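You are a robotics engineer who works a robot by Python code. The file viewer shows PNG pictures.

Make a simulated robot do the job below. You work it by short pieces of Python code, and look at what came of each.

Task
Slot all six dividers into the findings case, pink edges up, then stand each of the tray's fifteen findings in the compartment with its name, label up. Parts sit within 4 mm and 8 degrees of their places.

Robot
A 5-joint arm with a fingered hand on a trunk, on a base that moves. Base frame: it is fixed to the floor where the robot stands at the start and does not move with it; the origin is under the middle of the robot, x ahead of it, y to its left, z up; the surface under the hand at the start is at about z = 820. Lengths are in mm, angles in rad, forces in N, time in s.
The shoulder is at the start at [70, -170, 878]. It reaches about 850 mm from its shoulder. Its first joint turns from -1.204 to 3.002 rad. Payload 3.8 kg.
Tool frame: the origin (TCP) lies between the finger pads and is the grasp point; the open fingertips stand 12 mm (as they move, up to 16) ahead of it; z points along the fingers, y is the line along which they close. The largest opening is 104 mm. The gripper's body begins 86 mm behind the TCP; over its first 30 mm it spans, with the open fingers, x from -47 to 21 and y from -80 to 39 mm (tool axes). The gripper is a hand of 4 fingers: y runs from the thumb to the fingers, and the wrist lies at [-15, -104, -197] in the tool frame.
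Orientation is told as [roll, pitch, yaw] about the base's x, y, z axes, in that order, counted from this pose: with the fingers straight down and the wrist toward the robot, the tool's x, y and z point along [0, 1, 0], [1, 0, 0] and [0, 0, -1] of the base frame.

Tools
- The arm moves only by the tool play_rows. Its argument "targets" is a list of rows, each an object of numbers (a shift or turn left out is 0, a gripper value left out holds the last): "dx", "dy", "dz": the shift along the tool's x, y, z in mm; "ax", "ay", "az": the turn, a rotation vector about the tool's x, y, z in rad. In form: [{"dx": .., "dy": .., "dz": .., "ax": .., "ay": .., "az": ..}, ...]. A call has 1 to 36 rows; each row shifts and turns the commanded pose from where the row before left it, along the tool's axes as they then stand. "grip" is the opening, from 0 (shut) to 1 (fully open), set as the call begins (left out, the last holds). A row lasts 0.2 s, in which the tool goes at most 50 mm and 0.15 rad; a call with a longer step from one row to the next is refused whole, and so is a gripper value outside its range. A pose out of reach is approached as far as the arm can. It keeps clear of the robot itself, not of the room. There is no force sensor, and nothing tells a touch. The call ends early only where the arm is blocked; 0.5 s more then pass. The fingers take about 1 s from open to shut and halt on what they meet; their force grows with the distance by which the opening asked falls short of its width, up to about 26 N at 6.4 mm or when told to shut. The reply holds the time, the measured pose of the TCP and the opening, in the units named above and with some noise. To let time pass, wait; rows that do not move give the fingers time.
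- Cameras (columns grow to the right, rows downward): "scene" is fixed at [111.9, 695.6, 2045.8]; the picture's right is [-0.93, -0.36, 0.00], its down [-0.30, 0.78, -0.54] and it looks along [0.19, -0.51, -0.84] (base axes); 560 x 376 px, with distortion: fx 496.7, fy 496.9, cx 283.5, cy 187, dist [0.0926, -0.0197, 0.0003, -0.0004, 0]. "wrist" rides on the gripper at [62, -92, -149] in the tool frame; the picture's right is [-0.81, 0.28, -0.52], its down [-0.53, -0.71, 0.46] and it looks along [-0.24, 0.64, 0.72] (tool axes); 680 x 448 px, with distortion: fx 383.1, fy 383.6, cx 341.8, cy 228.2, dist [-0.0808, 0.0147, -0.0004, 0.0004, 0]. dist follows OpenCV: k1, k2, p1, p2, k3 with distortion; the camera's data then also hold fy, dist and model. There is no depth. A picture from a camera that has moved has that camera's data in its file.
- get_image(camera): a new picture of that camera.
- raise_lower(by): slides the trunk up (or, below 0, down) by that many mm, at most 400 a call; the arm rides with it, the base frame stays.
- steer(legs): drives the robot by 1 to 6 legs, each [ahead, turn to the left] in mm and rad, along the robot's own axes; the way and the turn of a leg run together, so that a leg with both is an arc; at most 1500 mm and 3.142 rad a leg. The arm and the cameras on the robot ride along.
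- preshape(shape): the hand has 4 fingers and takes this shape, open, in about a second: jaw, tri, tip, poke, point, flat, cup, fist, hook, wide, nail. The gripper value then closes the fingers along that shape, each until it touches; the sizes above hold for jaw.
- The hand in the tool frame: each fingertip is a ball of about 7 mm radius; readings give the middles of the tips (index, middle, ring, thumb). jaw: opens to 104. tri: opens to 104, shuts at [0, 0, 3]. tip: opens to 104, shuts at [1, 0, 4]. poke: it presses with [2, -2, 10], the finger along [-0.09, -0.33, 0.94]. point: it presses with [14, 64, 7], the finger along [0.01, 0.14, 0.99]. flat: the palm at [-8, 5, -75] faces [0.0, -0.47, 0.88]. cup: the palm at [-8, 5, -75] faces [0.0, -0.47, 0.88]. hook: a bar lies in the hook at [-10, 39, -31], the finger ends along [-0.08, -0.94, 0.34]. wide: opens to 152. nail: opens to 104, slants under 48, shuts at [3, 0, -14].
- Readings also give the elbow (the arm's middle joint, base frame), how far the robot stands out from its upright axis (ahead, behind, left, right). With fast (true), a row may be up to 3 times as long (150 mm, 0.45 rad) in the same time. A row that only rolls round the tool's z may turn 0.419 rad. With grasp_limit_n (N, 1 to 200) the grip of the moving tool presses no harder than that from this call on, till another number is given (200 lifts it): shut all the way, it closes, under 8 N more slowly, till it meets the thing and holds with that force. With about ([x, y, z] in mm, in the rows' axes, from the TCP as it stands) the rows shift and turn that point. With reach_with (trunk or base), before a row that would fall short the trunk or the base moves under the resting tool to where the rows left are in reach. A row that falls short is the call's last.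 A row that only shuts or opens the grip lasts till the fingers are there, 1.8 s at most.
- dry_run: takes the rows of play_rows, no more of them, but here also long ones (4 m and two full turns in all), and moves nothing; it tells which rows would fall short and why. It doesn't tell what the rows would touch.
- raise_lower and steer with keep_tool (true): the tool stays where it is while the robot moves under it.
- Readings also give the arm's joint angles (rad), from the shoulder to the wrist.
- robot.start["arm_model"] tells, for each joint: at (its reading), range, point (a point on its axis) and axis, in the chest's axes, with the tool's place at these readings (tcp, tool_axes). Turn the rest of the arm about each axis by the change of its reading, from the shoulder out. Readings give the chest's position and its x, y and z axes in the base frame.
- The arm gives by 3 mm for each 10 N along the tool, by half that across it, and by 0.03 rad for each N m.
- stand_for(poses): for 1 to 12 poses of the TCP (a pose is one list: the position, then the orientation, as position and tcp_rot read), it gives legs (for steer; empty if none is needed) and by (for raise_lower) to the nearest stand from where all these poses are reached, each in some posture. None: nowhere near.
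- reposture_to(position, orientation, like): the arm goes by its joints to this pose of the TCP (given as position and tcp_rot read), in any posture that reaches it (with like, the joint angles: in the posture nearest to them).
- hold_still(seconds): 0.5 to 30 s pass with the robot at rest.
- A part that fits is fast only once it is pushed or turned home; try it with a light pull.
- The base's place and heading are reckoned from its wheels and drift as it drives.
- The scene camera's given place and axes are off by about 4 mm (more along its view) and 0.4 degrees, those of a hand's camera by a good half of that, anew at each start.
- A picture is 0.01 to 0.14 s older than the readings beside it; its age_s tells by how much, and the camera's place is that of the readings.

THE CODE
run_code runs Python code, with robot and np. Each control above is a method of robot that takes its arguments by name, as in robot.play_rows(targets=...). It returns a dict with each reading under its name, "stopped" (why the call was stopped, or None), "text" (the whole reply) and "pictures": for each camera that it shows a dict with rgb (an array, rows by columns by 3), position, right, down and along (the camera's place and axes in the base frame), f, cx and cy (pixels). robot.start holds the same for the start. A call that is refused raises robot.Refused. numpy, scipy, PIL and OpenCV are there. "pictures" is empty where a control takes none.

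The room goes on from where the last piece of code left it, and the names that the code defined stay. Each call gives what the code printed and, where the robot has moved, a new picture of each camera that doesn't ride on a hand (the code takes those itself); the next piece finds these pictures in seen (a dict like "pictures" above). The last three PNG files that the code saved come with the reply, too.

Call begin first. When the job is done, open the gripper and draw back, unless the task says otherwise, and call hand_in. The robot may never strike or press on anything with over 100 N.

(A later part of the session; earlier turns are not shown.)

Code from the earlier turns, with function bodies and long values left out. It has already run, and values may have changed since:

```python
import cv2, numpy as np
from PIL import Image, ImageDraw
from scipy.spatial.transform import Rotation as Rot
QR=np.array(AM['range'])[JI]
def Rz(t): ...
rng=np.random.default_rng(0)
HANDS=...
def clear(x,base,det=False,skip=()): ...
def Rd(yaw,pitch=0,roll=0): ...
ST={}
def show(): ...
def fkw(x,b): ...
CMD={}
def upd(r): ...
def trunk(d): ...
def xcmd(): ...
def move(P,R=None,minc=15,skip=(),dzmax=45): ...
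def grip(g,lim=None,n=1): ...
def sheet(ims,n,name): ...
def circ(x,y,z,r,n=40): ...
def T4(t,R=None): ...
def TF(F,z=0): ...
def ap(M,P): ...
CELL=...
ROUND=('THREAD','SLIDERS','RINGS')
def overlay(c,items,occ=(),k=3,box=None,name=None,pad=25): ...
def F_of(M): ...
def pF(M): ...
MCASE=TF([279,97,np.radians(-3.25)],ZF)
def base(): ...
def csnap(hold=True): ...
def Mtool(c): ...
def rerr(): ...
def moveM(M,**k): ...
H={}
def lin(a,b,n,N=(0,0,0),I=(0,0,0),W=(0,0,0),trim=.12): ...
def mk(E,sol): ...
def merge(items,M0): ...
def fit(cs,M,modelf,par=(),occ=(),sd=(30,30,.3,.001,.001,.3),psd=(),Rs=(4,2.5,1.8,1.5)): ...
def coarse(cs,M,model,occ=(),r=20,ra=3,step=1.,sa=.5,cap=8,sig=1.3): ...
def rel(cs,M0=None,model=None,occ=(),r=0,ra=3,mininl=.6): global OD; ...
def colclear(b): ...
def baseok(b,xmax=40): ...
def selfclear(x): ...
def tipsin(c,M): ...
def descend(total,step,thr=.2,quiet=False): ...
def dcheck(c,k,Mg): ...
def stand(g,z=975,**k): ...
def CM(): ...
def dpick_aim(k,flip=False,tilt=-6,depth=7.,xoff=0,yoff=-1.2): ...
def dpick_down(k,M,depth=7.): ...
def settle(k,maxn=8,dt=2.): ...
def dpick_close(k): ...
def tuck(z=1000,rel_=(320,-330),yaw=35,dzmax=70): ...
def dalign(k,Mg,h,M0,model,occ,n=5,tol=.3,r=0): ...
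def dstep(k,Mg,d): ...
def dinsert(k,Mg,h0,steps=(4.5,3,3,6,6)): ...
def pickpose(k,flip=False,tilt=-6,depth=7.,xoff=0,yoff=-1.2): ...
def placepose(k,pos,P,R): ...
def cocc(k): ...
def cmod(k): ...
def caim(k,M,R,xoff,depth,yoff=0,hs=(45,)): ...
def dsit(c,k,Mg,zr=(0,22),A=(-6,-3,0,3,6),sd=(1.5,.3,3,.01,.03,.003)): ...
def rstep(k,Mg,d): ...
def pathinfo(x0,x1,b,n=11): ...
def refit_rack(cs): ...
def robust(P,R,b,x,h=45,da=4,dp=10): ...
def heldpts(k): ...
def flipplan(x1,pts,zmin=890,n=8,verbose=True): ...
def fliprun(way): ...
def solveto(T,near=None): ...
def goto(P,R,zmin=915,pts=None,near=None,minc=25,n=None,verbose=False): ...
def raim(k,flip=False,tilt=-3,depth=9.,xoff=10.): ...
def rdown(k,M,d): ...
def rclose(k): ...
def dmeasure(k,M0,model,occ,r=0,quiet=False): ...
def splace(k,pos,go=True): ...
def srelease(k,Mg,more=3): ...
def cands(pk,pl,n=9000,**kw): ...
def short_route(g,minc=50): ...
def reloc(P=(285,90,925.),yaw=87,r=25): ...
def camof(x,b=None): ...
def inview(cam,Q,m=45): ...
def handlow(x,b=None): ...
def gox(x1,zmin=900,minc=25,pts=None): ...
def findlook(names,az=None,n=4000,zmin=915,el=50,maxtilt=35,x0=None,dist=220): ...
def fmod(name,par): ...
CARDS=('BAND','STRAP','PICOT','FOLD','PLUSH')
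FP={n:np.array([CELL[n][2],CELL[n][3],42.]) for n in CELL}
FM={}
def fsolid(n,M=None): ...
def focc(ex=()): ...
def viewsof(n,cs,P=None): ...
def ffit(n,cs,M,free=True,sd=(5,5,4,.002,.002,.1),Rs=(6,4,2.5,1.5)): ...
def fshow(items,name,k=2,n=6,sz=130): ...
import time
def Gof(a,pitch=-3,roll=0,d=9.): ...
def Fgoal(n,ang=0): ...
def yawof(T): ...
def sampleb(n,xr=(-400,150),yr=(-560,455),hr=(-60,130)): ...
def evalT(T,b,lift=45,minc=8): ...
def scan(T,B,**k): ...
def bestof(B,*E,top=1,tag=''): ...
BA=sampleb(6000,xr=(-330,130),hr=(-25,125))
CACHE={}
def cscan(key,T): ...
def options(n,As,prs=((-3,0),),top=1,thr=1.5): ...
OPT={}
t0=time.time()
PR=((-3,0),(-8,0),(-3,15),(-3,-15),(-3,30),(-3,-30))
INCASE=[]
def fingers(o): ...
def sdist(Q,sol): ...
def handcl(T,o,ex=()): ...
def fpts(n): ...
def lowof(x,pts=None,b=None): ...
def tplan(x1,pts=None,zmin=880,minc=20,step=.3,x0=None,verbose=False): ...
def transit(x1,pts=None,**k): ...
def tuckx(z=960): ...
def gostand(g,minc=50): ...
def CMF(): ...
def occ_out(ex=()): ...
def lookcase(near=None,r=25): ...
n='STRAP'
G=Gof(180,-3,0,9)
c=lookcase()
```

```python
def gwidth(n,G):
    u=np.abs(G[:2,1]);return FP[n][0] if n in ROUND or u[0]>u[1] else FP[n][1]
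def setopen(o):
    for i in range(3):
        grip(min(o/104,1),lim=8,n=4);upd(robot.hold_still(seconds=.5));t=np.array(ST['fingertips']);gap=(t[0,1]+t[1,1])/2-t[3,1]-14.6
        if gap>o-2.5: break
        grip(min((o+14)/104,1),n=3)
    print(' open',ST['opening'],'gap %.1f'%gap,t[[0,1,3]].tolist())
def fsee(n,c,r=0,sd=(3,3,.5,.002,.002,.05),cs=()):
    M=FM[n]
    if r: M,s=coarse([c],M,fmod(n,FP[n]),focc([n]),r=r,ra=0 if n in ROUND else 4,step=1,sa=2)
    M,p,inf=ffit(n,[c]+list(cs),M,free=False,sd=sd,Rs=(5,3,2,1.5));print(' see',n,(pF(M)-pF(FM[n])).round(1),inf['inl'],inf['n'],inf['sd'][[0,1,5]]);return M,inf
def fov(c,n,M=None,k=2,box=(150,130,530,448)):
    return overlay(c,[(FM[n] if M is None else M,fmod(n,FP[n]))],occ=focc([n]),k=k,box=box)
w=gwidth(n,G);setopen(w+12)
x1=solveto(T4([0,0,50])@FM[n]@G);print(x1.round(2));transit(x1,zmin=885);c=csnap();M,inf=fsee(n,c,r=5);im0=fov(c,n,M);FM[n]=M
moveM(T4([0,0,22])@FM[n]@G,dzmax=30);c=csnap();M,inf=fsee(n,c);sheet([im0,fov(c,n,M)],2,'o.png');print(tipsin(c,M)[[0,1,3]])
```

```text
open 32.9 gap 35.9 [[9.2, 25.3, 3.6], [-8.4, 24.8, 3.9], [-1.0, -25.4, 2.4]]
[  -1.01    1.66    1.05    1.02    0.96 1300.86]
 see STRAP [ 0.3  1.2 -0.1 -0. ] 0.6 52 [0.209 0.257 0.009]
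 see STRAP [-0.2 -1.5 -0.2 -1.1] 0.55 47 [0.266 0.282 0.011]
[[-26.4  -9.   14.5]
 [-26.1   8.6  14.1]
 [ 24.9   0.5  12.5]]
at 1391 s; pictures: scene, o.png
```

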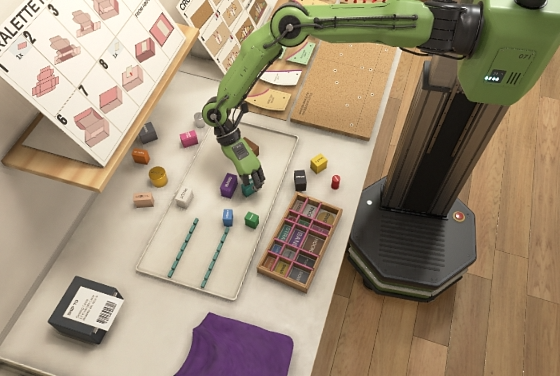

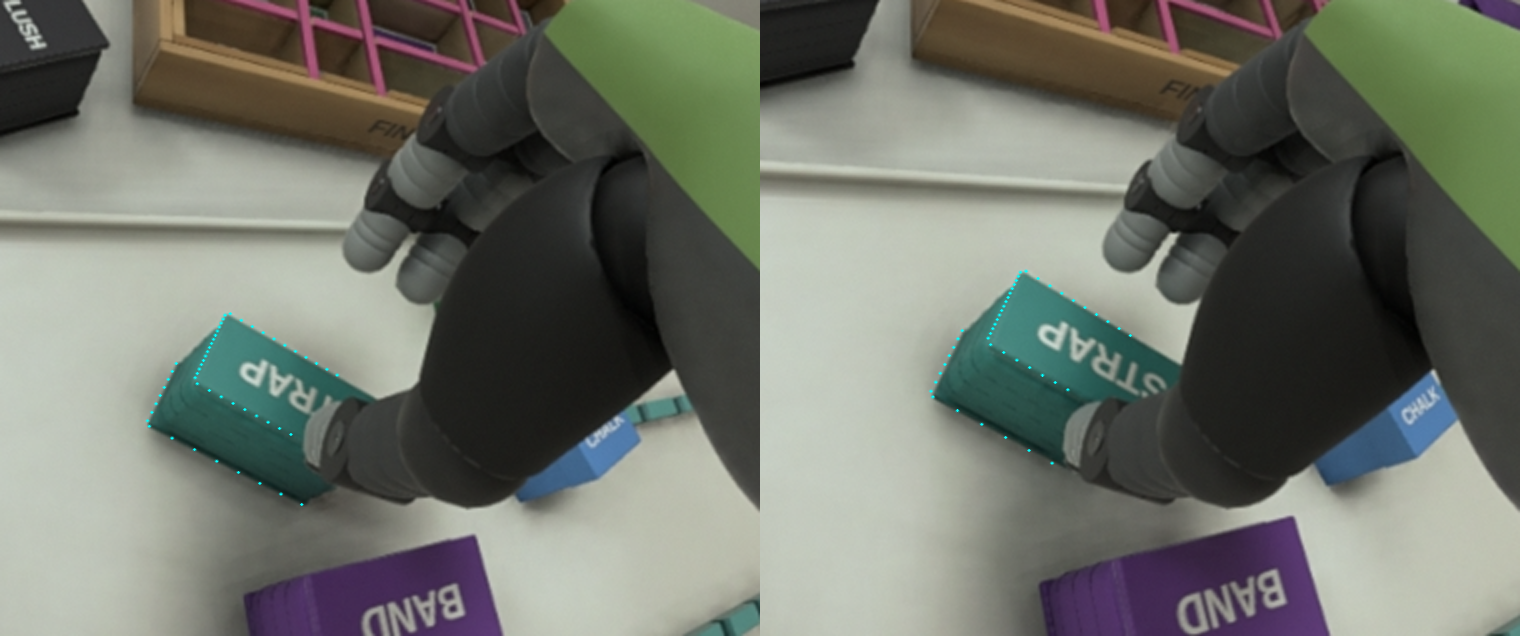

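```python
def fhand(n,c,sd=(1.5,1.,1.5,.03,.03,.03),occ=None):
    M,_,inf=fit([c],Mtool(c)@H['Mt'],fmod(n,FP[n]),occ=(focc([n])+cocc('')) if occ is None else occ,sd=sd,Rs=(5,3,2,1.5))
    Mt=np.linalg.inv(Mtool(c))@M;E=H['G']@Mt
    print('  in hand',E[:3,3].round(1),np.degrees(Rot.from_matrix(E[:3,:3]).as_rotvec()).round(1),inf['n'],inf['inl'],'open',ST['opening'],'tips',tipsin(c,M)[[0,1,3]].tolist())
    H['Mt']=Mt;H['inl']=inf['inl'];return M
FM[n]=M;H['G']=G
trunk(-14);descend(8,4,thr=.5);c=csnap();H['Mt']=np.linalg.inv(Mtool(c))@FM[n];M=fhand(n,c,sd=(1,1,.5,.002,.002,.02));ims=[fov(c,n,M)]
grip((w-8)/104,lim=8,n=4);upd(robot.hold_still(seconds=1.));c=csnap();M=fhand(n,c);ims.append(fov(c,n,M))
trunk(4);c=csnap();M=fhand(n,c);ims.append(fov(c,n,M));upd(robot.hold_still(seconds=3.));c=csnap();M=fhand(n,c);ims.append(fov(c,n,M));sheet(ims,2,'o.png');print(ST['fingertips'])
```

```text
z 865.1 dz -0.9 [0. 0. 0.]
  z 861.1 dz -1.0 [-0.18  0.04  0.07]
  in hand [ 0.6 -0.5  0.4] [ 0.2  0.1 -0.3] 36 0.75 open 33.0 tips [[-25.8, -8.8, -8.1], [-25.4, 8.8, -8.5], [25.5, 0.2, -10.1]]
  in hand [-0.8 -1.2  0.9] [ 1.5 -0.6 -1.1] 36 0.75 open 20.9 tips [[-16.5, -8.7, -9.3], [-16.6, 9.0, -9.4], [18.1, 0.8, -9.9]]
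  in hand [-1.2 -1.2  0.7] [ 1.7  0.6 -0.9] 36 0.67 open 20.9 tips [[-15.9, -8.6, -9.5], [-15.9, 9.1, -9.6], [18.7, 0.7, -9.4]]
  in hand [-1.1 -1.   0.3] [ 1.5  0.8 -0.9] 36 0.72 open 20.9 tips [[-14.4, -8.6, -8.8], [-15.0, 9.1, -9.8], [18.6, 0.6, -8.9]]
[[9.2, 15.7, 3.8], [-8.5, 16.0, 4.3], [-25.1, -4.1, -65.7], [0.5, -17.4, 2.4]]
at 1402 s; pictures: scene, o.png
```

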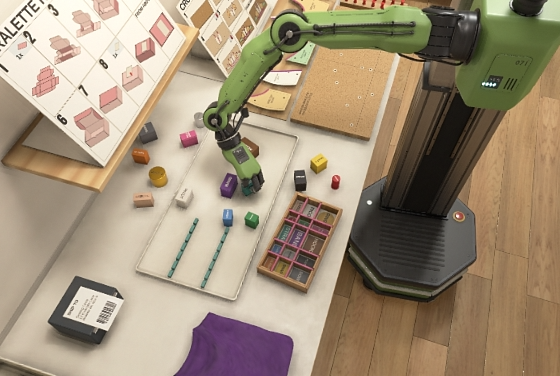

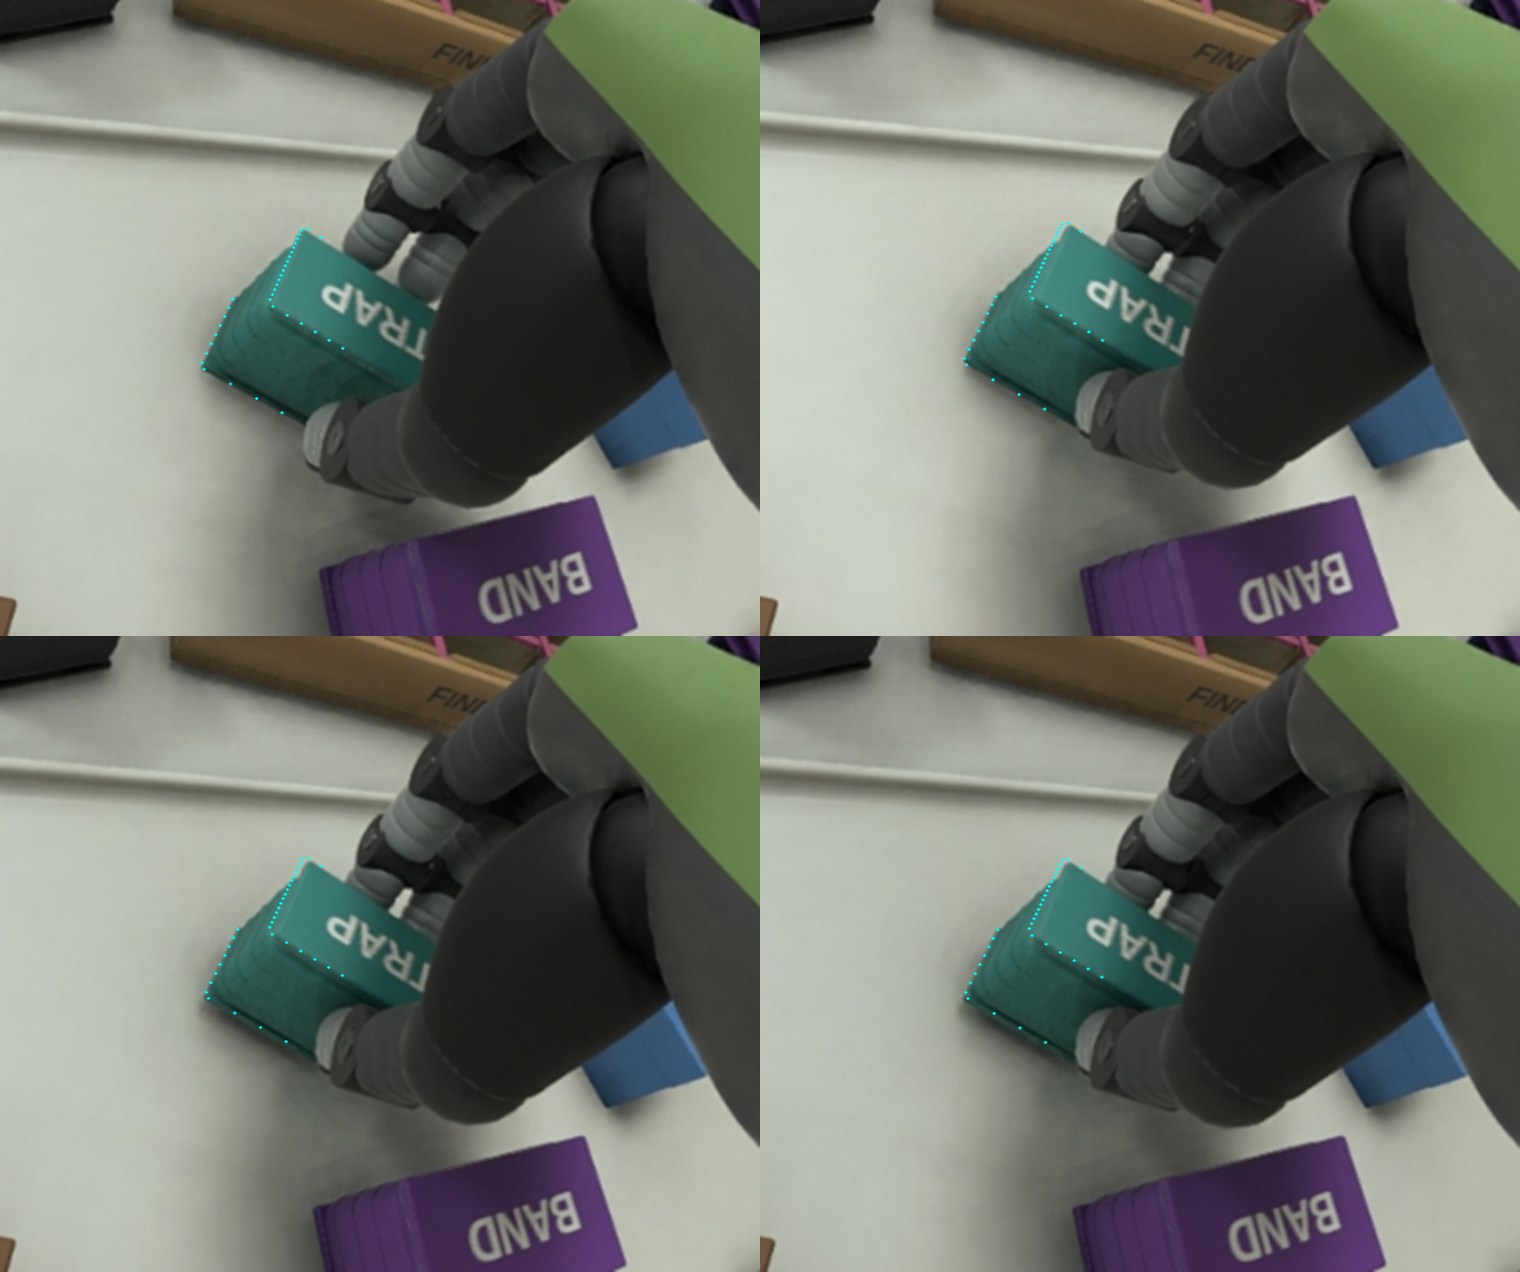

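```python
def fmod(name,par):
    w,l,h=par
    if name in ROUND:
        r=w/2;a=circ(0,0,0,r,int(CELL[name][2]*2.5));b=circ(0,0,-h,r,int(CELL[name][2]*2.5));return (np.vstack([a[0],b[0]]),np.vstack([a[1],b[1]]),[('cyl',(-r,-r,-h),(r,r,0))])
    q=[(w/2,l/2),(-w/2,l/2),(-w/2,-l/2),(w/2,-l/2)];E=[]
    for i in range(4):
        a,b=q[i],q[(i+1)%4];m=int(CELL[name][2+i%2]/1.4);E.append(lin((*a,0),(*b,0),m,trim=.08));E.append(lin((*a,-h),(*b,-h),m,trim=.1))
        if name not in CARDS: E.append(lin((*a,0),(*a,-h),18,trim=.08))
    return mk(E,[('box',(-w/2,-l/2,-h),(w/2,l/2,0))])
def ferr(n,M,Mg):
    E=np.linalg.inv(Mg)@M;h=FP[n][2]
    if n in ROUND: a=np.arctan2(E[1,0],E[0,0]);E=E@T4([0,0,0],Rz(-a))
    rv=np.degrees(Rot.from_matrix(E[:3,:3]).as_rotvec());return ap(E,[0,0,-h])[0]+[0,0,h],rv
def fmeasure(n,Mg,r=0):
    c=csnap();M=fhand(n,c);c=rel([c],MCASE,CMF(),occ_out([n])+[fsolid(n,M)],r=r,ra=1,mininl=.5)[0];M=Mtool(c)@H['Mt'];bc,rv=ferr(n,M,Mg)
    print('  => bottom',bc.round(1),'rot',rv.round(1),'hand',rerr().round(2));return c,M,bc,rv
def fcorrect(n,M,Mg,h,gain=1):
    bc,rv=ferr(n,M,Mg);piv=ap(M,[0,0,-FP[n][2]])[0];rv=np.where(np.abs(rv)>[1.3,1.3,.7],rv,0)
    dR=Rot.from_rotvec(-Mg[:3,:3]@np.radians(rv)*gain).as_matrix();dt=Mg[:3,:3]@(np.array([0,0,h])-bc)*gain
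    move(piv+dR@(CMD['P']-piv)+dt,dR@CMD['R'])
def falign(n,Mg,h,tol=.7,N=4):
    for i in range(N):
        c,M,bc,rv=fmeasure(n,Mg,r=5 if i==0 else 0)
        if max(abs(bc[:2]))<tol and abs(bc[2]-h)<12 and max(abs(rv[:2]))<2 and abs(rv[2])<1.2: return c,M,True
        if i<N-1: fcorrect(n,M,Mg,h,1 if i==0 else .8)
    return c,M,False
def cov(c,n,M,k=2,box=(100,100,560,448)):
    return overlay(c,[(M,fmod(n,FP[n])),(MCASE,CMF())],occ=occ_out([n])+[fsolid(n,M)]+cocc(''),k=k,box=box)
FM.pop(n);trunk(20);trunk(30);Mg=Fgoal(n,0)
x1=solveto(T4([0,0,48])@Mg@np.linalg.inv(H['Mt']));print(x1.round(2));transit(x1,ap(H['Mt'],fpts(n)),zmin=876,verbose=True)
c,M,ok=falign(n,Mg,36);print(ok);Image.fromarray(cov(c,n,M,3)).save('o.png')
```

```text
[  -0.92    2.11    1.2     1.18    1.01 1180.89]
    [401.  57. 976.] zc 1303 tilt 4 c 44
    [ 328.   95. 1033.] zc 1303 tilt 3 c 90
  in hand [-0.3 -0.4  0.5] [2.  1.3 0.1] 75 0.84 open 19.4 tips [[-16.4, -8.8, -9.4], [-15.6, 7.8, -9.3], [18.3, 0.5, -9.9]]
rel [-0.06  0.6   0.44  0.06] score 0.87 1025 0.84 0.28
  => bottom [ 0.2  0.6 47.8] rot [0.6 0.7 0.9] hand [ 0.15 -0.15 -0.02]
True
at 1408 s; pictures: scene, o.png
```

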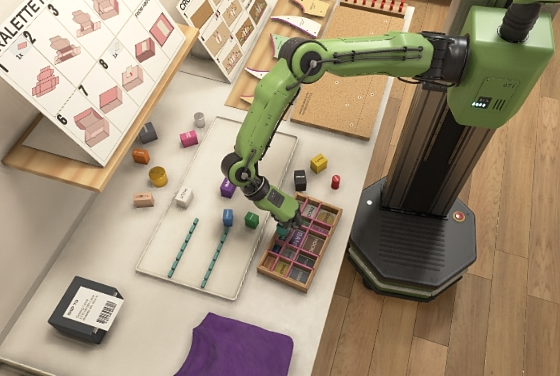

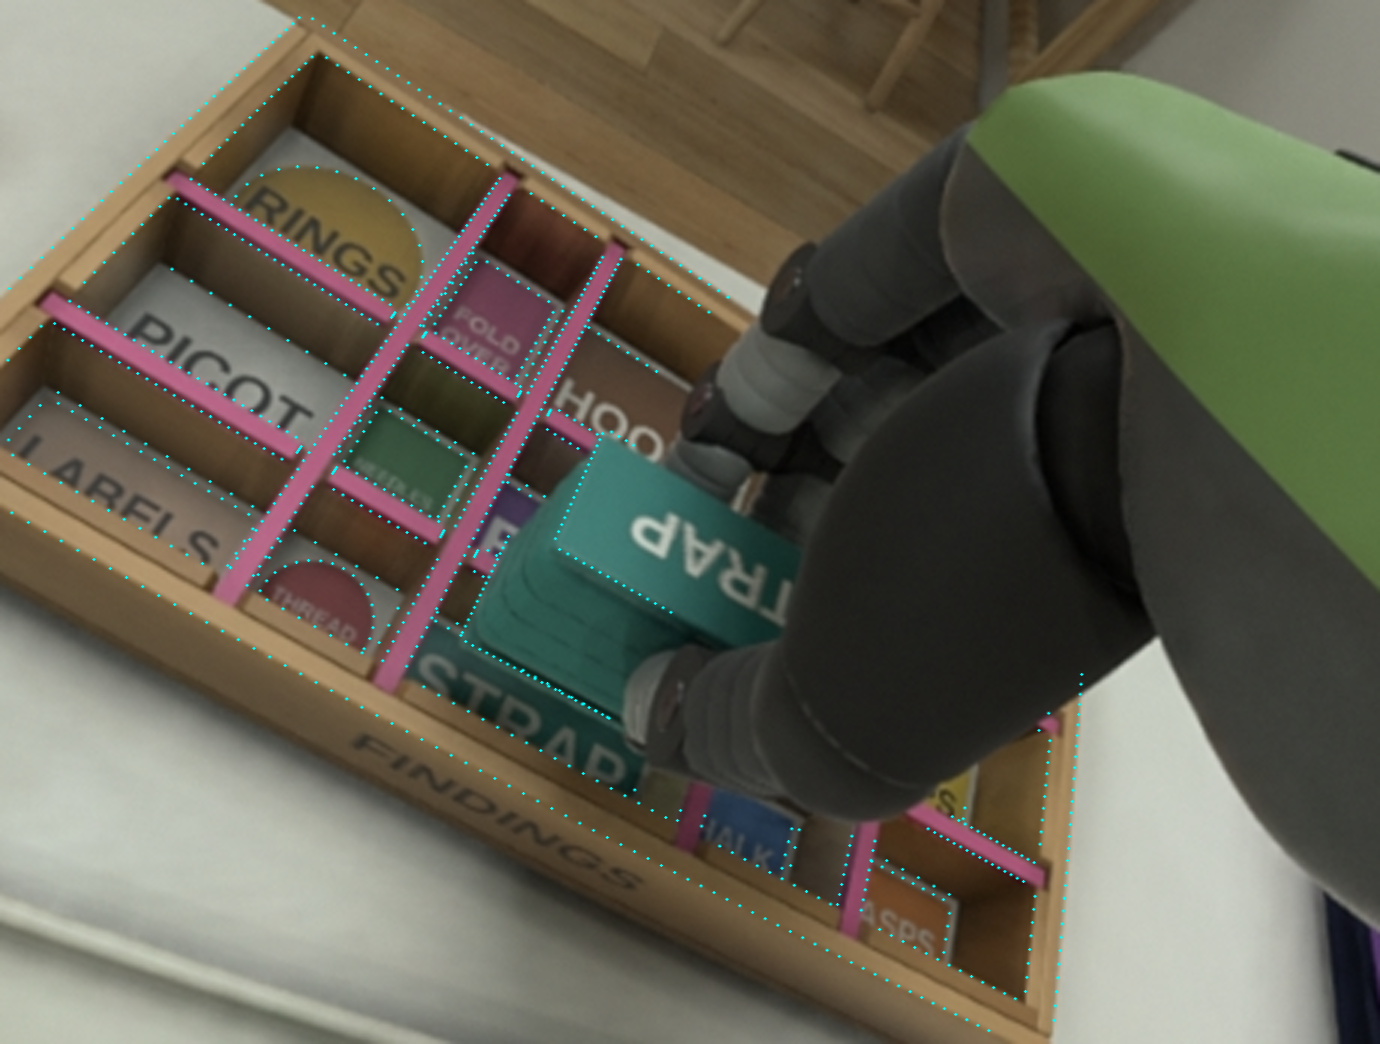

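```python
def relheight(n,c,M,bc,extra=8):
    """how far the hand may still sink before a finger meets rim or neighbour"""
    T=Mtool(c);best=1e9
    for o_add in (0,extra):
        S=fingers(gwidth(n,H['G'])-3+o_add);S[:,2]+=max(np.array(c['tips'])[[0,1,3],2].max()-3.8,0);S=np.vstack([S,HANDS])
        for d in np.arange(0,60,.5):
            Q=ap(T,S[:,:3])-[0,0,d];cl=min([(sdist(Q,fsolid(m))-S[:,3]).min() for m in INCASE]+[(sdist(Q,(MCASE,'box',(-70,-127,-7),(70,127,27.3)))-S[:,3]).min()])
            if cl<.8: break
        best=min(best,d-.5)
    return min(best,bc[2]-.3)
def finsert(n,Mg,c,M):
    bc,rv=ferr(n,M,Mg);room=relheight(n,c,M,bc);hrel=bc[2]-room;print(' release height %.1f'%hrel);h=bc[2]
    for tgt in [t for t in (31,23,15) if hrel+3<t<h-2]+[hrel]:
        z0=H['Mt'][2,3];trunk(tgt-h);c,M,bc,rv=fmeasure(n,Mg)
        if bc[2]-tgt>2.2 or max(abs(rv[:2]))>5: print('blocked?');return c,M,False
        h=tgt if abs(bc[2]-tgt)<1 else bc[2]
        if tgt==31 and (max(abs(bc[:2]))>1. or abs(rv[2])>1.8): fcorrect(n,M,Mg,31,.8);c,M,bc,rv=fmeasure(n,Mg);h=bc[2]
    return c,M,True
def frelease(n,Mg,M,extra=8):
    w=gwidth(n,H['G']);grip((w+extra-2)/104,n=5);c=csnap();print(' released',ST['opening'],np.array(ST['fingertips'])[[0,1,3],1])
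    trunk(10);trunk(22);c=csnap();FM[n]=Mg
    c=rel([c],MCASE,CMF(),occ_out([n])+[fsolid(n,Mg)],mininl=.45)[0]
    M,s=coarse([c],Mg,fmod(n,FP[n]),focc([n])+cocc(''),r=2.5,ra=0 if n in ROUND else 4,step=.5,sa=1)
    M,_,inf=fit([c],M,fmod(n,FP[n]),occ=focc([n])+cocc(''),sd=(1.5,1.5,.5,.01,.01,.03),Rs=(3,2,1.5));print(' sits',*[a.round(1) for a in ferr(n,M,Mg)],inf['inl'],inf['n'])
    FM[n]=TF(F_of(M),Mg[2,3]);INCASE.append(n);return c,M
c,M,ok=finsert(n,Mg,c,M);ims=[cov(c,n,M)]
if ok: c,M=frelease(n,Mg,M);ims.append(cov(c,n,M))
sheet(ims,2,'o.png')
```

```text
release height 5.3
  in hand [0.1 0.3 0.4] [-0.2  0.7  0.3] 77 0.87 open 20.8 tips [[-15.9, -8.6, -8.3], [-16.1, 7.5, -8.7], [19.8, 1.0, -10.2]]
rel [ 0.2  -0.77  0.43  0.07] score 0.00 1009 0.86 0.24
  => bottom [ 1.   0.3 30.9] rot [-1.7  0.   1. ] hand [ 0.15 -0.15 -0.02]
  in hand [0.  0.3 1. ] [-0.1  0.  -0.4] 77 0.9 open 21.1 tips [[-16.5, -9.4, -8.7], [-16.3, 8.9, -8.4], [18.1, 1.5, -10.6]]
rel [-0.15  0.12  0.45  0.  ] score 0.00 1012 0.85 0.27
  => bottom [ 0.8 -0.7 31.3] rot [-0.5 -0.6 -0.2] hand [-0.14 -0.01  0.16]
  in hand [-0.5  0.1  0.4] [-1.8  1.   0.6] 78 0.97 open 21.1 tips [[-16.0, -8.7, -8.6], [-15.5, 9.6, -7.8], [18.8, 1.6, -9.7]]
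rel [-0.07  0.35  0.53 -0.07] score 0.00 1000 0.87 0.28
  => bottom [-0.4 -1.9 22.2] rot [-2.2  0.4  0.8] hand [-0.14 -0.07  0.27]
  in hand [-1.4  0.1  0.2] [-0.9 -1.2  1.2] 37 0.95 open 20.0 tips [[-16.4, -8.2, -8.2], [-15.7, 9.3, -9.1], [19.3, 1.2, -10.2]]
rel [ 0.42 -0.44  0.7   0.1 ] score 0.00 984 0.88 0.3
  => bottom [ 0.3 -1.2 14.6] rot [-1.1 -2.1  1.4] hand [ 0.08 -0.19  0.15]
  in hand [-1.2  0.2  0.3] [-0.8 -0.5  1.4] 37 1.0 open 21.9 tips [[-16.5, -8.2, -8.6], [-15.6, 8.8, -7.6], [19.3, 1.1, -10.1]]
rel [-0.95  0.16  0.39  0.04] score 0.00 971 0.89 0.31
  => bottom [ 0.3 -1.3  5.4] rot [-1.1 -1.4  1.6] hand [-0.04 -0.3   0.21]
 released 27.6 [ 20.7  22.2 -22.7]
rel [ 0.89 -0.38  0.83 -0.17] score 0.00 1014 0.86 0.27
 sits [-0.2  1.3 -0.2] [ 0.  -0.6  0. ] 0.85 61
at 1421 s; pictures: scene, o.png
```

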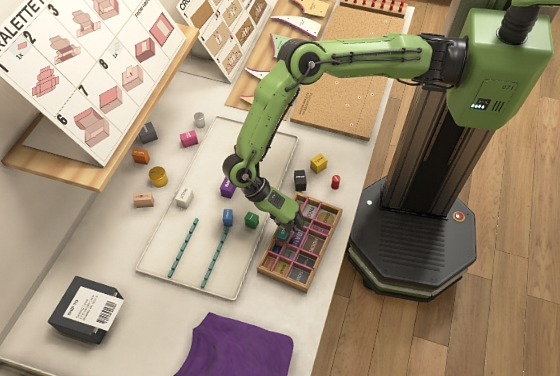

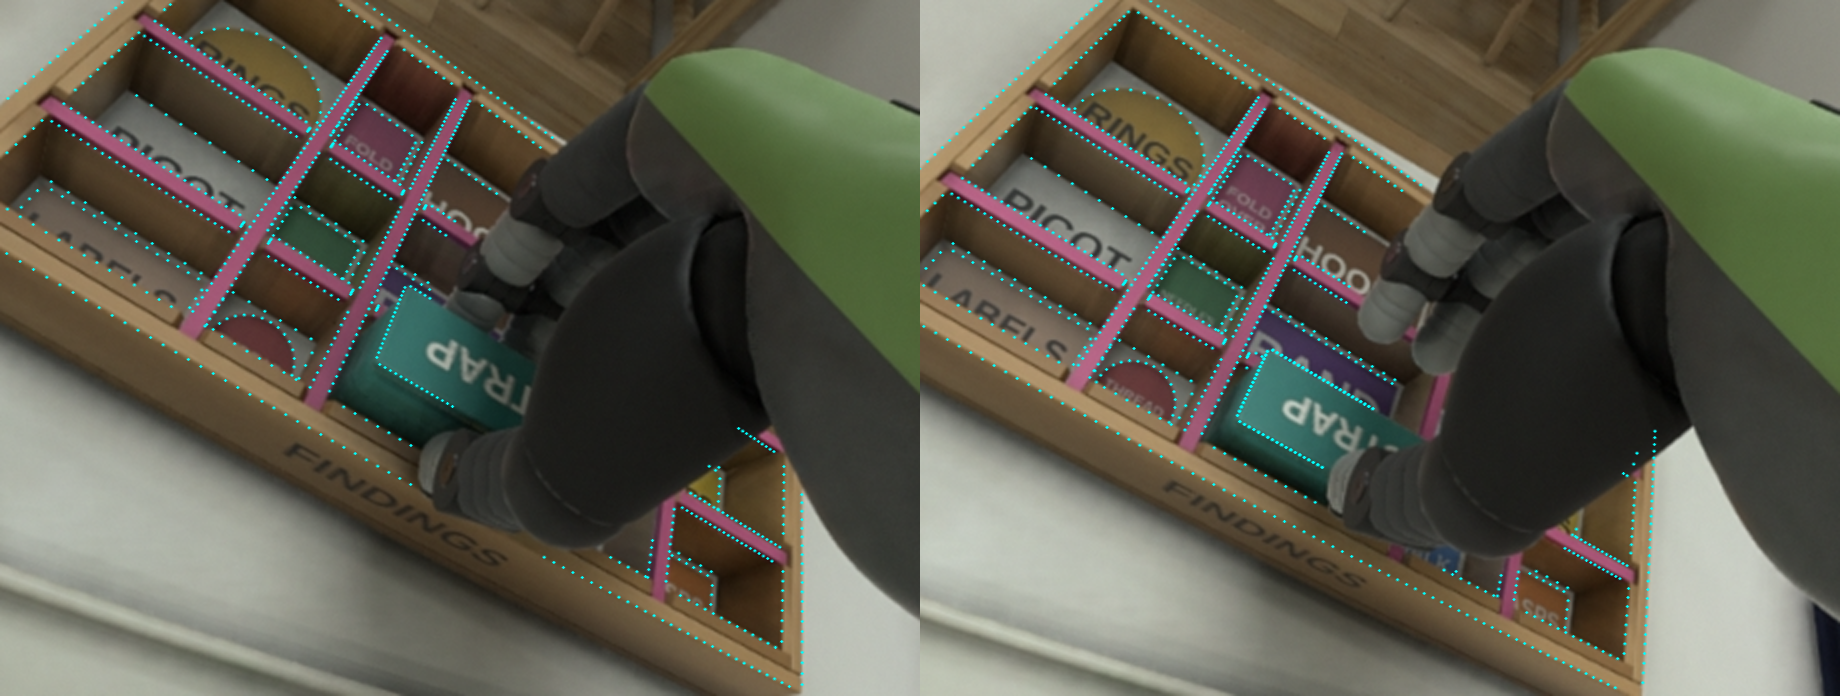

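```python
def refine(n,G,ang,b0,N=500,s=(30,30,5),lift=55,top=2):
    b0=np.array([b0[0],b0[1],np.radians(b0[2])]);B=[b0]+[b0+rng.normal(0,1,3)*[s[0],s[1],np.radians(s[2])] for i in range(N)];B=[b for b in B if baseok(b,150) and colclear(b)>35]
    o=bestof(B,scan(FM[n]@G,B,lift=lift),scan(Fgoal(n,ang)@G,B,lift=lift),top=top,tag=n);s_,b,es=o[0];return (b[0],b[1],np.degrees(b[2])),es[0][1],es[1][1]
trunk(20);n='FOLD';G=Gof(270,-3,15,9.5);ang=180;g,xp,xq=refine(n,G,ang,(-96,-105,62));w=gwidth(n,G);print(w,handcl(FM[n]@G,w+12,[n]),handcl(Fgoal(n,ang)@T4([0,0,7])@G,w+8,[n]))
gostand(g);c=lookcase(near=xq)
x1=solveto(T4([0,0,48])@FM[n]@G,near=xp);print(x1.round(2),clear(x1,base()));way,cm=tplan(x1,zmin=882,verbose=True)
```

```text
FOLD 2.95 n=288 [ -94. -131.   69.] [   0.4     0.8     0.25   -0.61    1.76 1406.45] m0.21 c43 [1.3 2.6 8.9] | [  -0.98    1.46    2.28   -0.3     1.36 1273.25] m0.17 c118 [1.1 1.6 4.7]
FOLD 2.94 n=288 [-104. -125.   67.] [   0.43    0.8     0.28   -0.65    1.71 1392.18] m0.25 c43 [1.3 3.3 8.3] | [  -0.97    1.51    2.27   -0.27    1.38 1268.64] m0.18 c118 [1.1 1.3 4.7]
23.3 (16.5, 'table') (2.5, 'case')
[[0.0, -0.01], [295.79, 0.0], [0.0, -0.54]] [179.  66.]
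tcp [324.769  53.256 959.8  ] rpy [  0.1  -0.1 107.7] open 27.5 base [ -98.8 -126.2   69. ] q [  -0.993    1.635    2.054   -0.129    1.131 1394.2  ] t 1438.0
rel [ 0.36  0.53  0.38 -0.22] score 0.91 1509 0.85 0.23
tcp [335.176 106.859 930.7  ] rpy [-0.1 -2.9 93.9] open 27.5 base [ -97.7 -128.6   69.2] q [  -0.874    1.705    2.155   -0.347    1.421 1320.7  ] t 1441.0
[   0.43    0.81    0.2    -0.58    1.74 1450.37] 47.93212943962254
    [493. 135. 957.] zc 1321 tilt 15 c 157
    [632. 113. 991.] zc 1321 tilt 25 c 51
    [735.  53. 941.] zc 1256 tilt 30 c 76
    [795. -21. 921.] zc 1256 tilt 31 c 62
    [809. -83. 901.] zc 1291 tilt 28 c 46
Traceback (most recent call last):
  File "code171", line 6, in <module>
    x1=solveto(T4([0,0,48])@FM[n]@G,near=xp);print(x1.round(2),clear(x1,base()));way,cm=tplan(x1,zmin=882,verbose=True)
                                                                                        ~~~~~^^^^^^^^^^^^^^^^^^^^^^^^^^
  File "code166", line 28, in tplan
    if best is None or best[0]<minc: raise RuntimeError('tplan blocked lo %.0f %s'%(lo,best))
                                     ^^^^^^^^^^^^^^^^^^^^^^^^^^^^^^^^^^^^^^^^^^^^^^^^^^^^^^^^
RuntimeError: tplan blocked lo 1365 (np.float64(13.923382760555512), np.float64(1365.4666250827654))
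at 1441 s; pictures: scene
```

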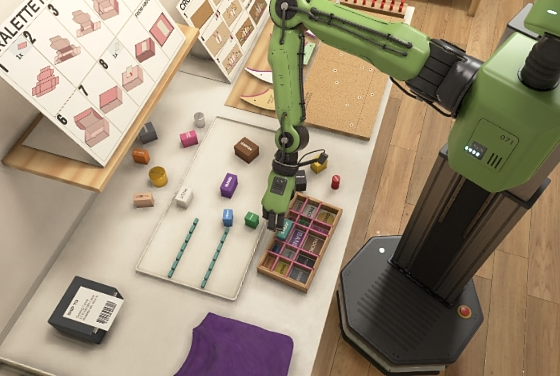

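```python
def wayinfo(way,x0):
    b=base();PR_=[fkw(x,b) for x in way];Q=np.vstack([x0]+list(way))
    return max(np.degrees(np.arccos(-R[2,2])) for P,R in PR_),np.abs(np.diff(Q[:,:5],axis=0)).max(1).sum(),min(P[0] for P,R in PR_)
def findway(x1,pts=None,zmin=880,N=50,good=40,step=.22,minc=18):
    x0=xcmd();best=None;cend=min(clear(x1,base()),clear(x0,base()));good=min(good,cend-3);v0=None
    for i in range(N):
        try:
            if i==0: way,cm=tplan(x1,pts,zmin,minc=0,step=step);v=(x0+x1)/2
            else:
                v=(x0+(x1-x0)*rng.uniform(.3,.8)+rng.normal(0,.3,6)) if best is None or i<N*.5 else best[3]+rng.normal(0,.12,6)
                v[:5]=np.clip(v[:5],QR[:,0]+.08,QR[:,1]-.08)
                w1,c1=tplan(v,pts,zmin,minc=0,step=step);w2,c2=tplan(x1,pts,zmin,minc=0,step=step,x0=w1[-1]);way=w1+w2;cm=min(c1,c2)
        except RuntimeError: continue
        tilt,L,xmin=wayinfo(way,x0);s=min(cm,good+5)-.4*tilt-3*L-(max(0,215-xmin) if pts is not None else 0)
        if best is None or s>best[0]: best=(s,way,cm,v,tilt,L)
        if i==0 and cm>=good and tilt<40 and (pts is None or xmin>215): break
    if best is None or best[2]<min(minc,cend-3): raise RuntimeError('no way %s'%(None if best is None else best[2]))
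    print(' way: clear %.0f tilt %.0f len %.1f n=%d'%(best[2],best[4],best[5],len(best[1])));return best[1]
def travel(x1,pts=None,**k):
    way=findway(x1,pts,**k);fliprun(way);trunk(x1[5]-CMD['zc'])
t0=time.time();way=findway(x1,zmin=882,N=80);print(time.time()-t0)
for x in way: print(fkw(x,base())[0].round(),x.round(2),round(clear(x,base())))
```

```text
way: clear 46 tilt 15 len 2.0 n=10
14.449905157089233
[430.  81. 899.] [  -0.83    1.51    1.97   -0.42    1.49 1321.27] 161
[504.  20. 920.] [  -0.79    1.32    1.77   -0.5     1.56 1383.37] 169
[543. -67. 919.] [  -0.75    1.13    1.58   -0.57    1.63 1436.13] 146
[ 537. -167.  903.] [  -0.71    0.94    1.39   -0.64    1.7  1482.87] 158
[ 601. -156.  911.] [  -0.52    0.92    1.19   -0.63    1.71 1482.87] 128
[ 652. -149.  921.] [  -0.33    0.89    0.99   -0.62    1.71 1482.87] 100
[ 689. -143.  929.] [  -0.14    0.87    0.79   -0.61    1.72 1482.87] 79
[ 711. -135.  934.] [   0.05    0.85    0.59   -0.6     1.73 1482.87] 59
[ 720. -123.  923.] [   0.24    0.83    0.4    -0.59    1.73 1470.18] 52
[ 716. -102.  905.] [   0.43    0.81    0.2    -0.58    1.74 1452.66] 46
at 1441 s; pictures: none, as the robot has not moved
```

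```python
def faim(n,G,hs=(22,),first=True):
    H['G']=G;c=csnap();M,inf=fsee(n,c,r=6);ims=[fov(c,n,M)];assert inf['inl']>.45 and inf['n']>25;FM[n]=M
    for h in hs:
        moveM(T4([0,0,h])@FM[n]@G,dzmax=20,minc=8);c=csnap();M,inf=fsee(n,c);assert inf['inl']>.45;FM[n]=M
    def off():
        want=FM[n]@G;d=want[:3,3]-c['p'];return d
    d=off();print(' aim',d.round(1),tipsin(c,M)[[0,1,3]].tolist())
    if np.hypot(*d[:2])>1.2:
        move(CMD['P']+[d[0],d[1],0],(FM[n]@G)[:3,:3],dzmax=20,minc=8);c=csnap();M,inf=fsee(n,c);FM[n]=M;d=off();print(' aim',d.round(1),tipsin(c,M)[[0,1,3]].tolist())
    ims.append(fov(c,n,M));return c,-d[2],ims
def fgrab(n,G,dz,lim=8,lift=(4,16)):
    w=gwidth(n,G);trunk(-(dz-8));ok=descend(8,4,thr=.6,quiet=True);c=csnap();H['Mt']=np.linalg.inv(Mtool(c))@FM[n];M=fhand(n,c,sd=(1,1,.5,.002,.002,.02),occ=focc([n]));ims=[fov(c,n,M)]
    grip((w-8)/104,lim=lim,n=4);upd(robot.hold_still(seconds=1.));c=csnap();M=fhand(n,c,occ=focc([n]))
    for d in lift:
        trunk(d);upd(robot.hold_still(seconds=.6));c=csnap();M=fhand(n,c,occ=focc([n]))
    ims.append(fov(c,n,M));E=G@H['Mt'];ok=E[2,3]>-2.5 and H['inl']>.5 and ST['opening']>w-7.5
    if ok: H['from']=FM.pop(n)
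    return ok,ims
setopen(w+12);fliprun(way);trunk(x1[5]-CMD['zc']);c,dz,ims=faim(n,G);sheet(ims,2,'o.png');print(dz)
```

```text
open 32.2 gap 35.2 [[8.5, 23.8, 3.6], [-8.4, 24.6, 4.3], [-0.6, -25.6, 3.2]]
 see FOLD [-1.1 -0.1 -0.3 -0.2] 0.84 88 [0.188 0.184 0.006]
 see FOLD [ 0.7  0.  -0.3 -1. ] 0.71 70 [0.255 0.238 0.011]
 aim [ -0.    0.1 -22.7] [[8.5, -23.6, 16.4], [-7.6, -24.9, 11.4], [-1.1, 25.5, 12.0]]
22.65564958565676
at 1464 s; pictures: scene, o.png
```

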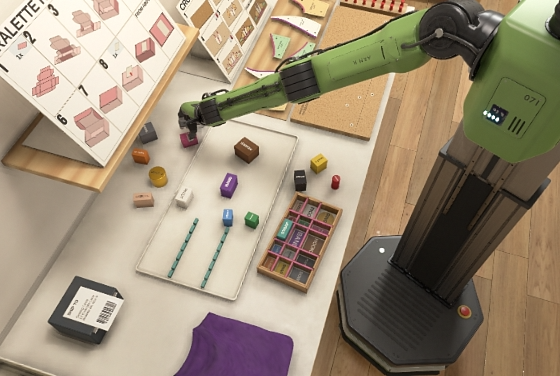

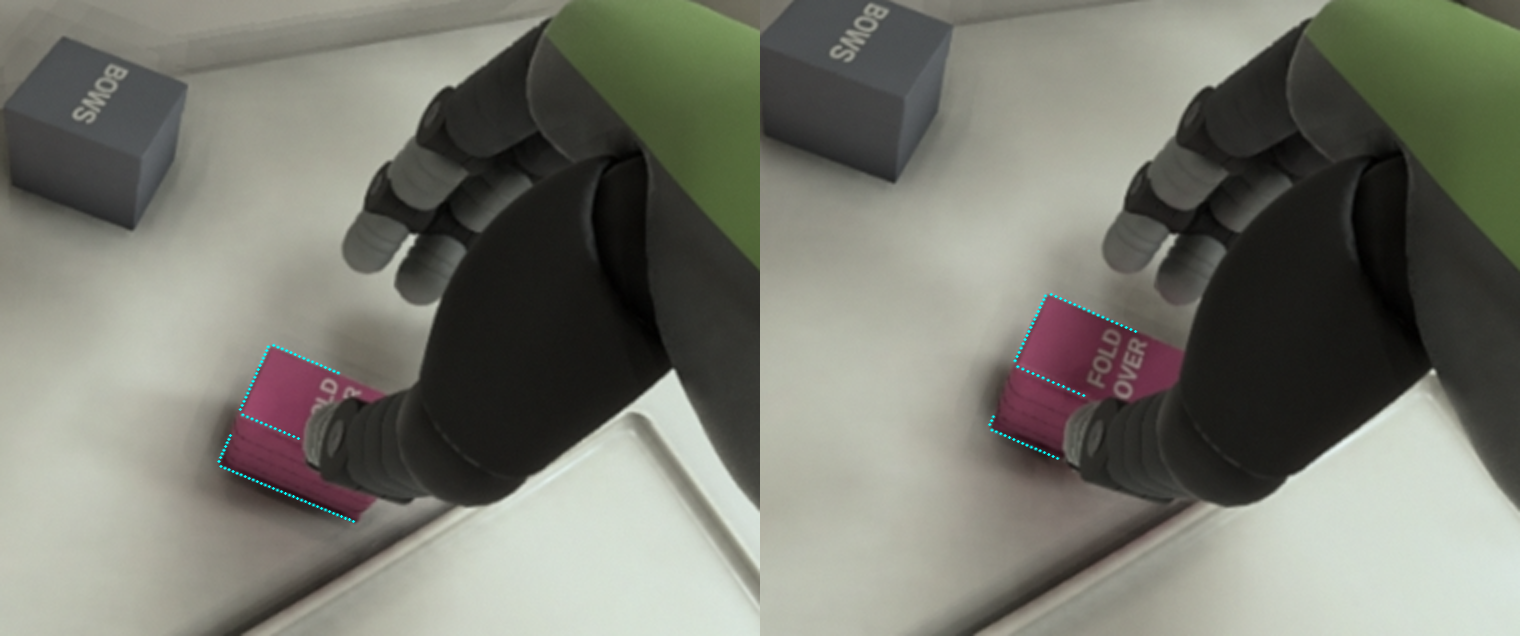

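```python
ok,ims=fgrab(n,G,dz+.5);sheet(ims,2,'o.png');print(ok)
if ok:
    Mg=Fgoal(n,ang);x1=solveto(T4([0,0,50])@Mg@np.linalg.inv(H['Mt']),near=xq);print(x1.round(2));way=findway(x1,ap(H['Mt'],fpts(n)),zmin=875,N=80)
    for x in way: print(fkw(x,base())[0].round(),x.round(2),round(clear(x,base())))
```

```text
in hand [-0.8 -0.5  0.6] [-0.1  0.1 -0.9] 52 0.81 open 32.4 tips [[9.4, -23.1, -6.8], [-6.7, -24.3, -11.8], [-0.2, 26.0, -11.2]]
  in hand [-0.7 -0.7  0.4] [ 0.4  1.3 -0.6] 46 0.87 open 19.8 tips [[10.1, -14.7, -6.5], [-7.2, -16.1, -11.8], [0.8, 19.1, -10.2]]
  in hand [-0.7 -0.7  0.2] [ 0.8  1.4 -0.7] 46 0.96 open 19.8 tips [[10.1, -14.7, -6.2], [-7.1, -16.1, -11.5], [0.8, 19.1, -10.1]]
  in hand [-1.  -0.9 -0.3] [-1.   2.3  0.1] 45 0.93 open 19.4 tips [[9.0, -15.1, -7.4], [-6.9, -15.4, -11.3], [1.3, 19.4, -9.6]]
True
[  -0.99    1.48    2.24   -0.24    1.4  1328.43]
 way: clear 43 tilt 17 len 2.0 n=10
[ 721. -104.  917.] [   0.26    0.82    0.42   -0.61    1.67 1460.33] 49
[713. -99. 919.] [   0.1     0.84    0.63   -0.63    1.59 1460.33] 62
[693. -91. 919.] [  -0.05    0.86    0.84   -0.65    1.52 1460.33] 82
[658. -82. 927.] [  -0.21    0.88    1.04   -0.66    1.44 1472.  ] 91
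[611. -75. 922.] [  -0.37    0.89    1.25   -0.68    1.36 1472.  ] 113
[551. -72. 918.] [  -0.53    0.91    1.46   -0.7     1.28 1472.  ] 145
[481. -74. 928.] [  -0.68    0.93    1.67   -0.71    1.2  1482.  ] 183
[441.  -5. 980.] [  -0.79    1.11    1.86   -0.56    1.27 1482.  ] 186
[ 355.   41. 1023.] [  -0.89    1.29    2.05   -0.4     1.33 1482.  ] 250
[240.  49. 982.] [  -0.99    1.48    2.24   -0.24    1.4  1397.95] 224
at 1474 s; pictures: scene, o.png
```

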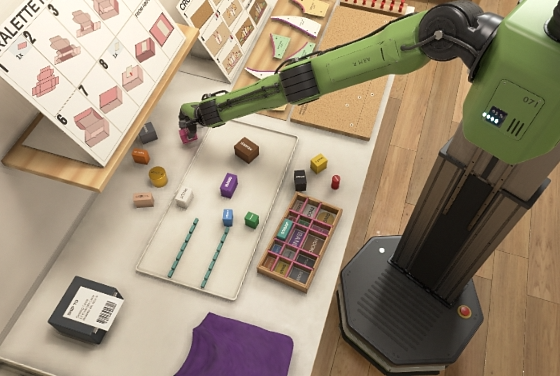

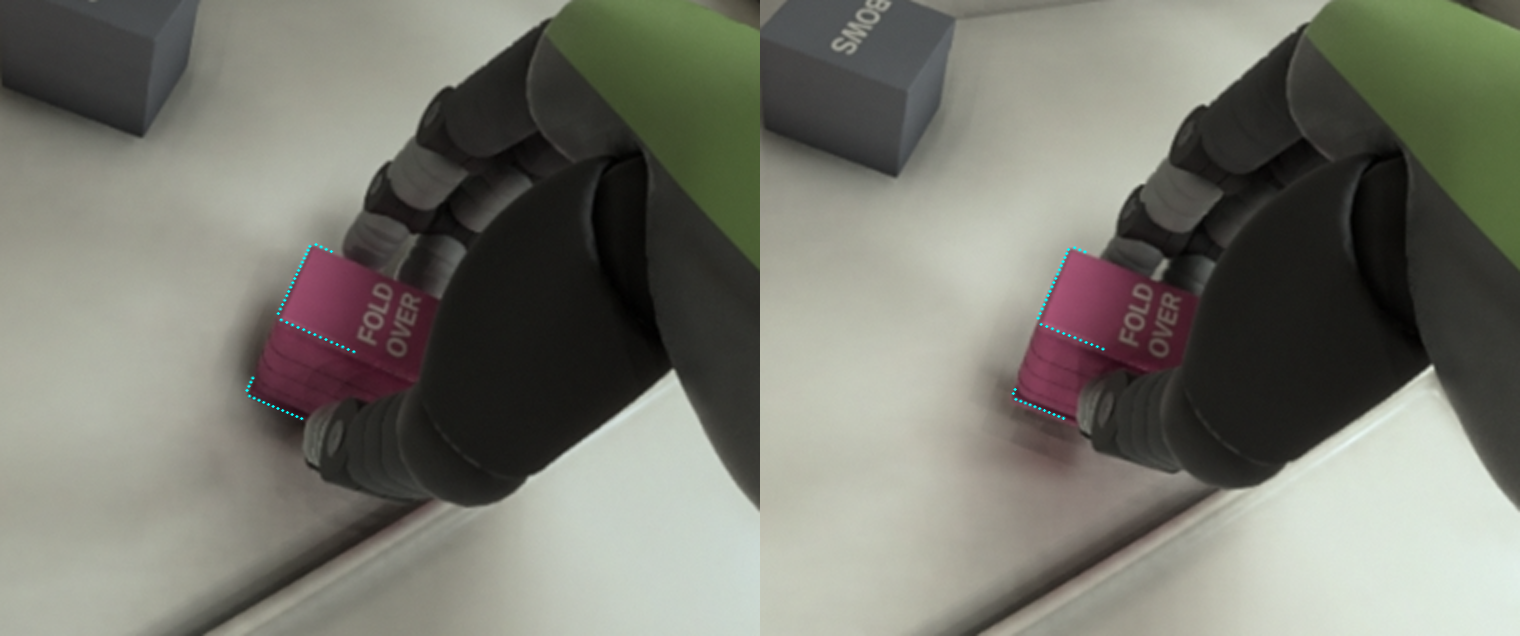

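```python
def fput(n,Mg,h=47):
    c,M,ok=falign(n,Mg,h);ims=[cov(c,n,M)]
    if ok: c,M,ok=finsert(n,Mg,c,M);ims=[cov(c,n,M)]
    if ok: c,M=frelease(n,Mg,M);ims.append(cov(c,n,M));trunk(min(18,1486-CMD['zc']))
    sheet(ims,2,'o.png');print(n,'done' if ok else 'NOT DONE');return c,M,ok
fliprun(way);trunk(x1[5]-CMD['zc']);c,M,ok=fput(n,Mg)
```

```text
in hand [-0.7 -1.   0.4] [0.9 2.3 0.6] 47 0.81 open 20.7 tips [[10.3, -15.5, -5.7], [-7.3, -15.6, -11.5], [0.4, 18.6, -9.9]]
rel [-0.45  0.74  0.91 -0.1 ] score 0.90 557 0.82 0.23
  => bottom [ 0.2  1.4 49.8] rot [ 2.1 -0.1  0.7] hand [-0.17  0.09 -0.12]
  in hand [-0.8 -0.9  0.6] [1.2 1.9 0.5] 48 0.96 open 20.7 tips [[10.4, -15.7, -5.9], [-7.4, -15.8, -11.6], [0.3, 18.4, -10.2]]
rel [ 0.52 -0.18  0.53 -0.04] score 0.00 565 0.82 0.22
  => bottom [-0.1  0.5 47.8] rot [ 0.2 -0.3  0.5] hand [-0.05  0.08 -0.12]
 release height 6.3
  in hand [-0.5 -0.8  0.1] [-0.2  0.2  0.2] 52 0.75 open 19.2 tips [[10.0, -15.6, -6.1], [-7.9, -15.7, -11.3], [0.8, 18.6, -10.4]]
rel [-0.3  -0.34  0.78  0.08] score 0.00 529 0.85 0.21
  => bottom [ 2.1 -0.4 30. ] rot [-1.2 -2.1  0.2] hand [-0.05  0.08 -0.12]
  in hand [-1.2 -0.8  0.3] [-0.2 -0.4  2.2] 61 0.92 open 19.3 tips [[10.1, -15.9, -6.4], [-7.9, -15.4, -11.4], [0.5, 19.1, -11.2]]
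rel [ 0.15 -0.26  0.23  0.  ] score 0.00 551 0.86 0.22
  => bottom [-0.2 -0.4 31.6] rot [-1.4 -1.1  2.2] hand [ 0.13  0.23 -0.06]
  in hand [-1.3 -0.6  0.6] [ 0.7 -0.4  2.3] 61 0.95 open 19.3 tips [[10.2, -16.2, -6.5], [-7.8, -15.7, -11.5], [0.7, 18.7, -11.8]]
rel [ 0.    0.18  1.17 -0.07] score 0.00 552 0.86 0.21
  => bottom [-0.8  0.9 23.1] rot [-0.6 -1.2  2.3] hand [ 0.13  0.23 -0.06]
  in hand [-1.2 -0.6  0.8] [ 0.1 -0.3  2.3] 46 0.8 open 19.3 tips [[10.1, -16.2, -6.8], [-7.8, -15.6, -11.9], [0.6, 18.8, -11.8]]
rel [0.45 0.4  0.85 0.06] score 0.00 533 0.86 0.21
  => bottom [ 0.   0.3 15. ] rot [-1.1 -1.   2.3] hand [ 0.13  0.23 -0.06]
  in hand [-0.8 -0.5  0.8] [-0.1 -0.8  0.8] 42 0.71 open 19.3 tips [[10.0, -16.0, -6.9], [-7.9, -15.9, -11.8], [0.6, 18.0, -11.0]]
rel [-0.55 -0.56  0.84 -0.02] score 0.00 547 0.84 0.2
  => bottom [0.2 0.2 6.5] rot [-1.3 -1.5  0.7] hand [ 0.19  0.22 -0.11]
 released 27.8 [ 22.1  20.8 -21.2]
rel [ 0.31 -0.35  0.86 -0.01] score 0.00 538 0.82 0.21
 sits [ 0.3  0.3 -0.1] [ 0.4 -0.   1.9] 0.93 55
FOLD done
at 1506 s; pictures: scene, o.png
```

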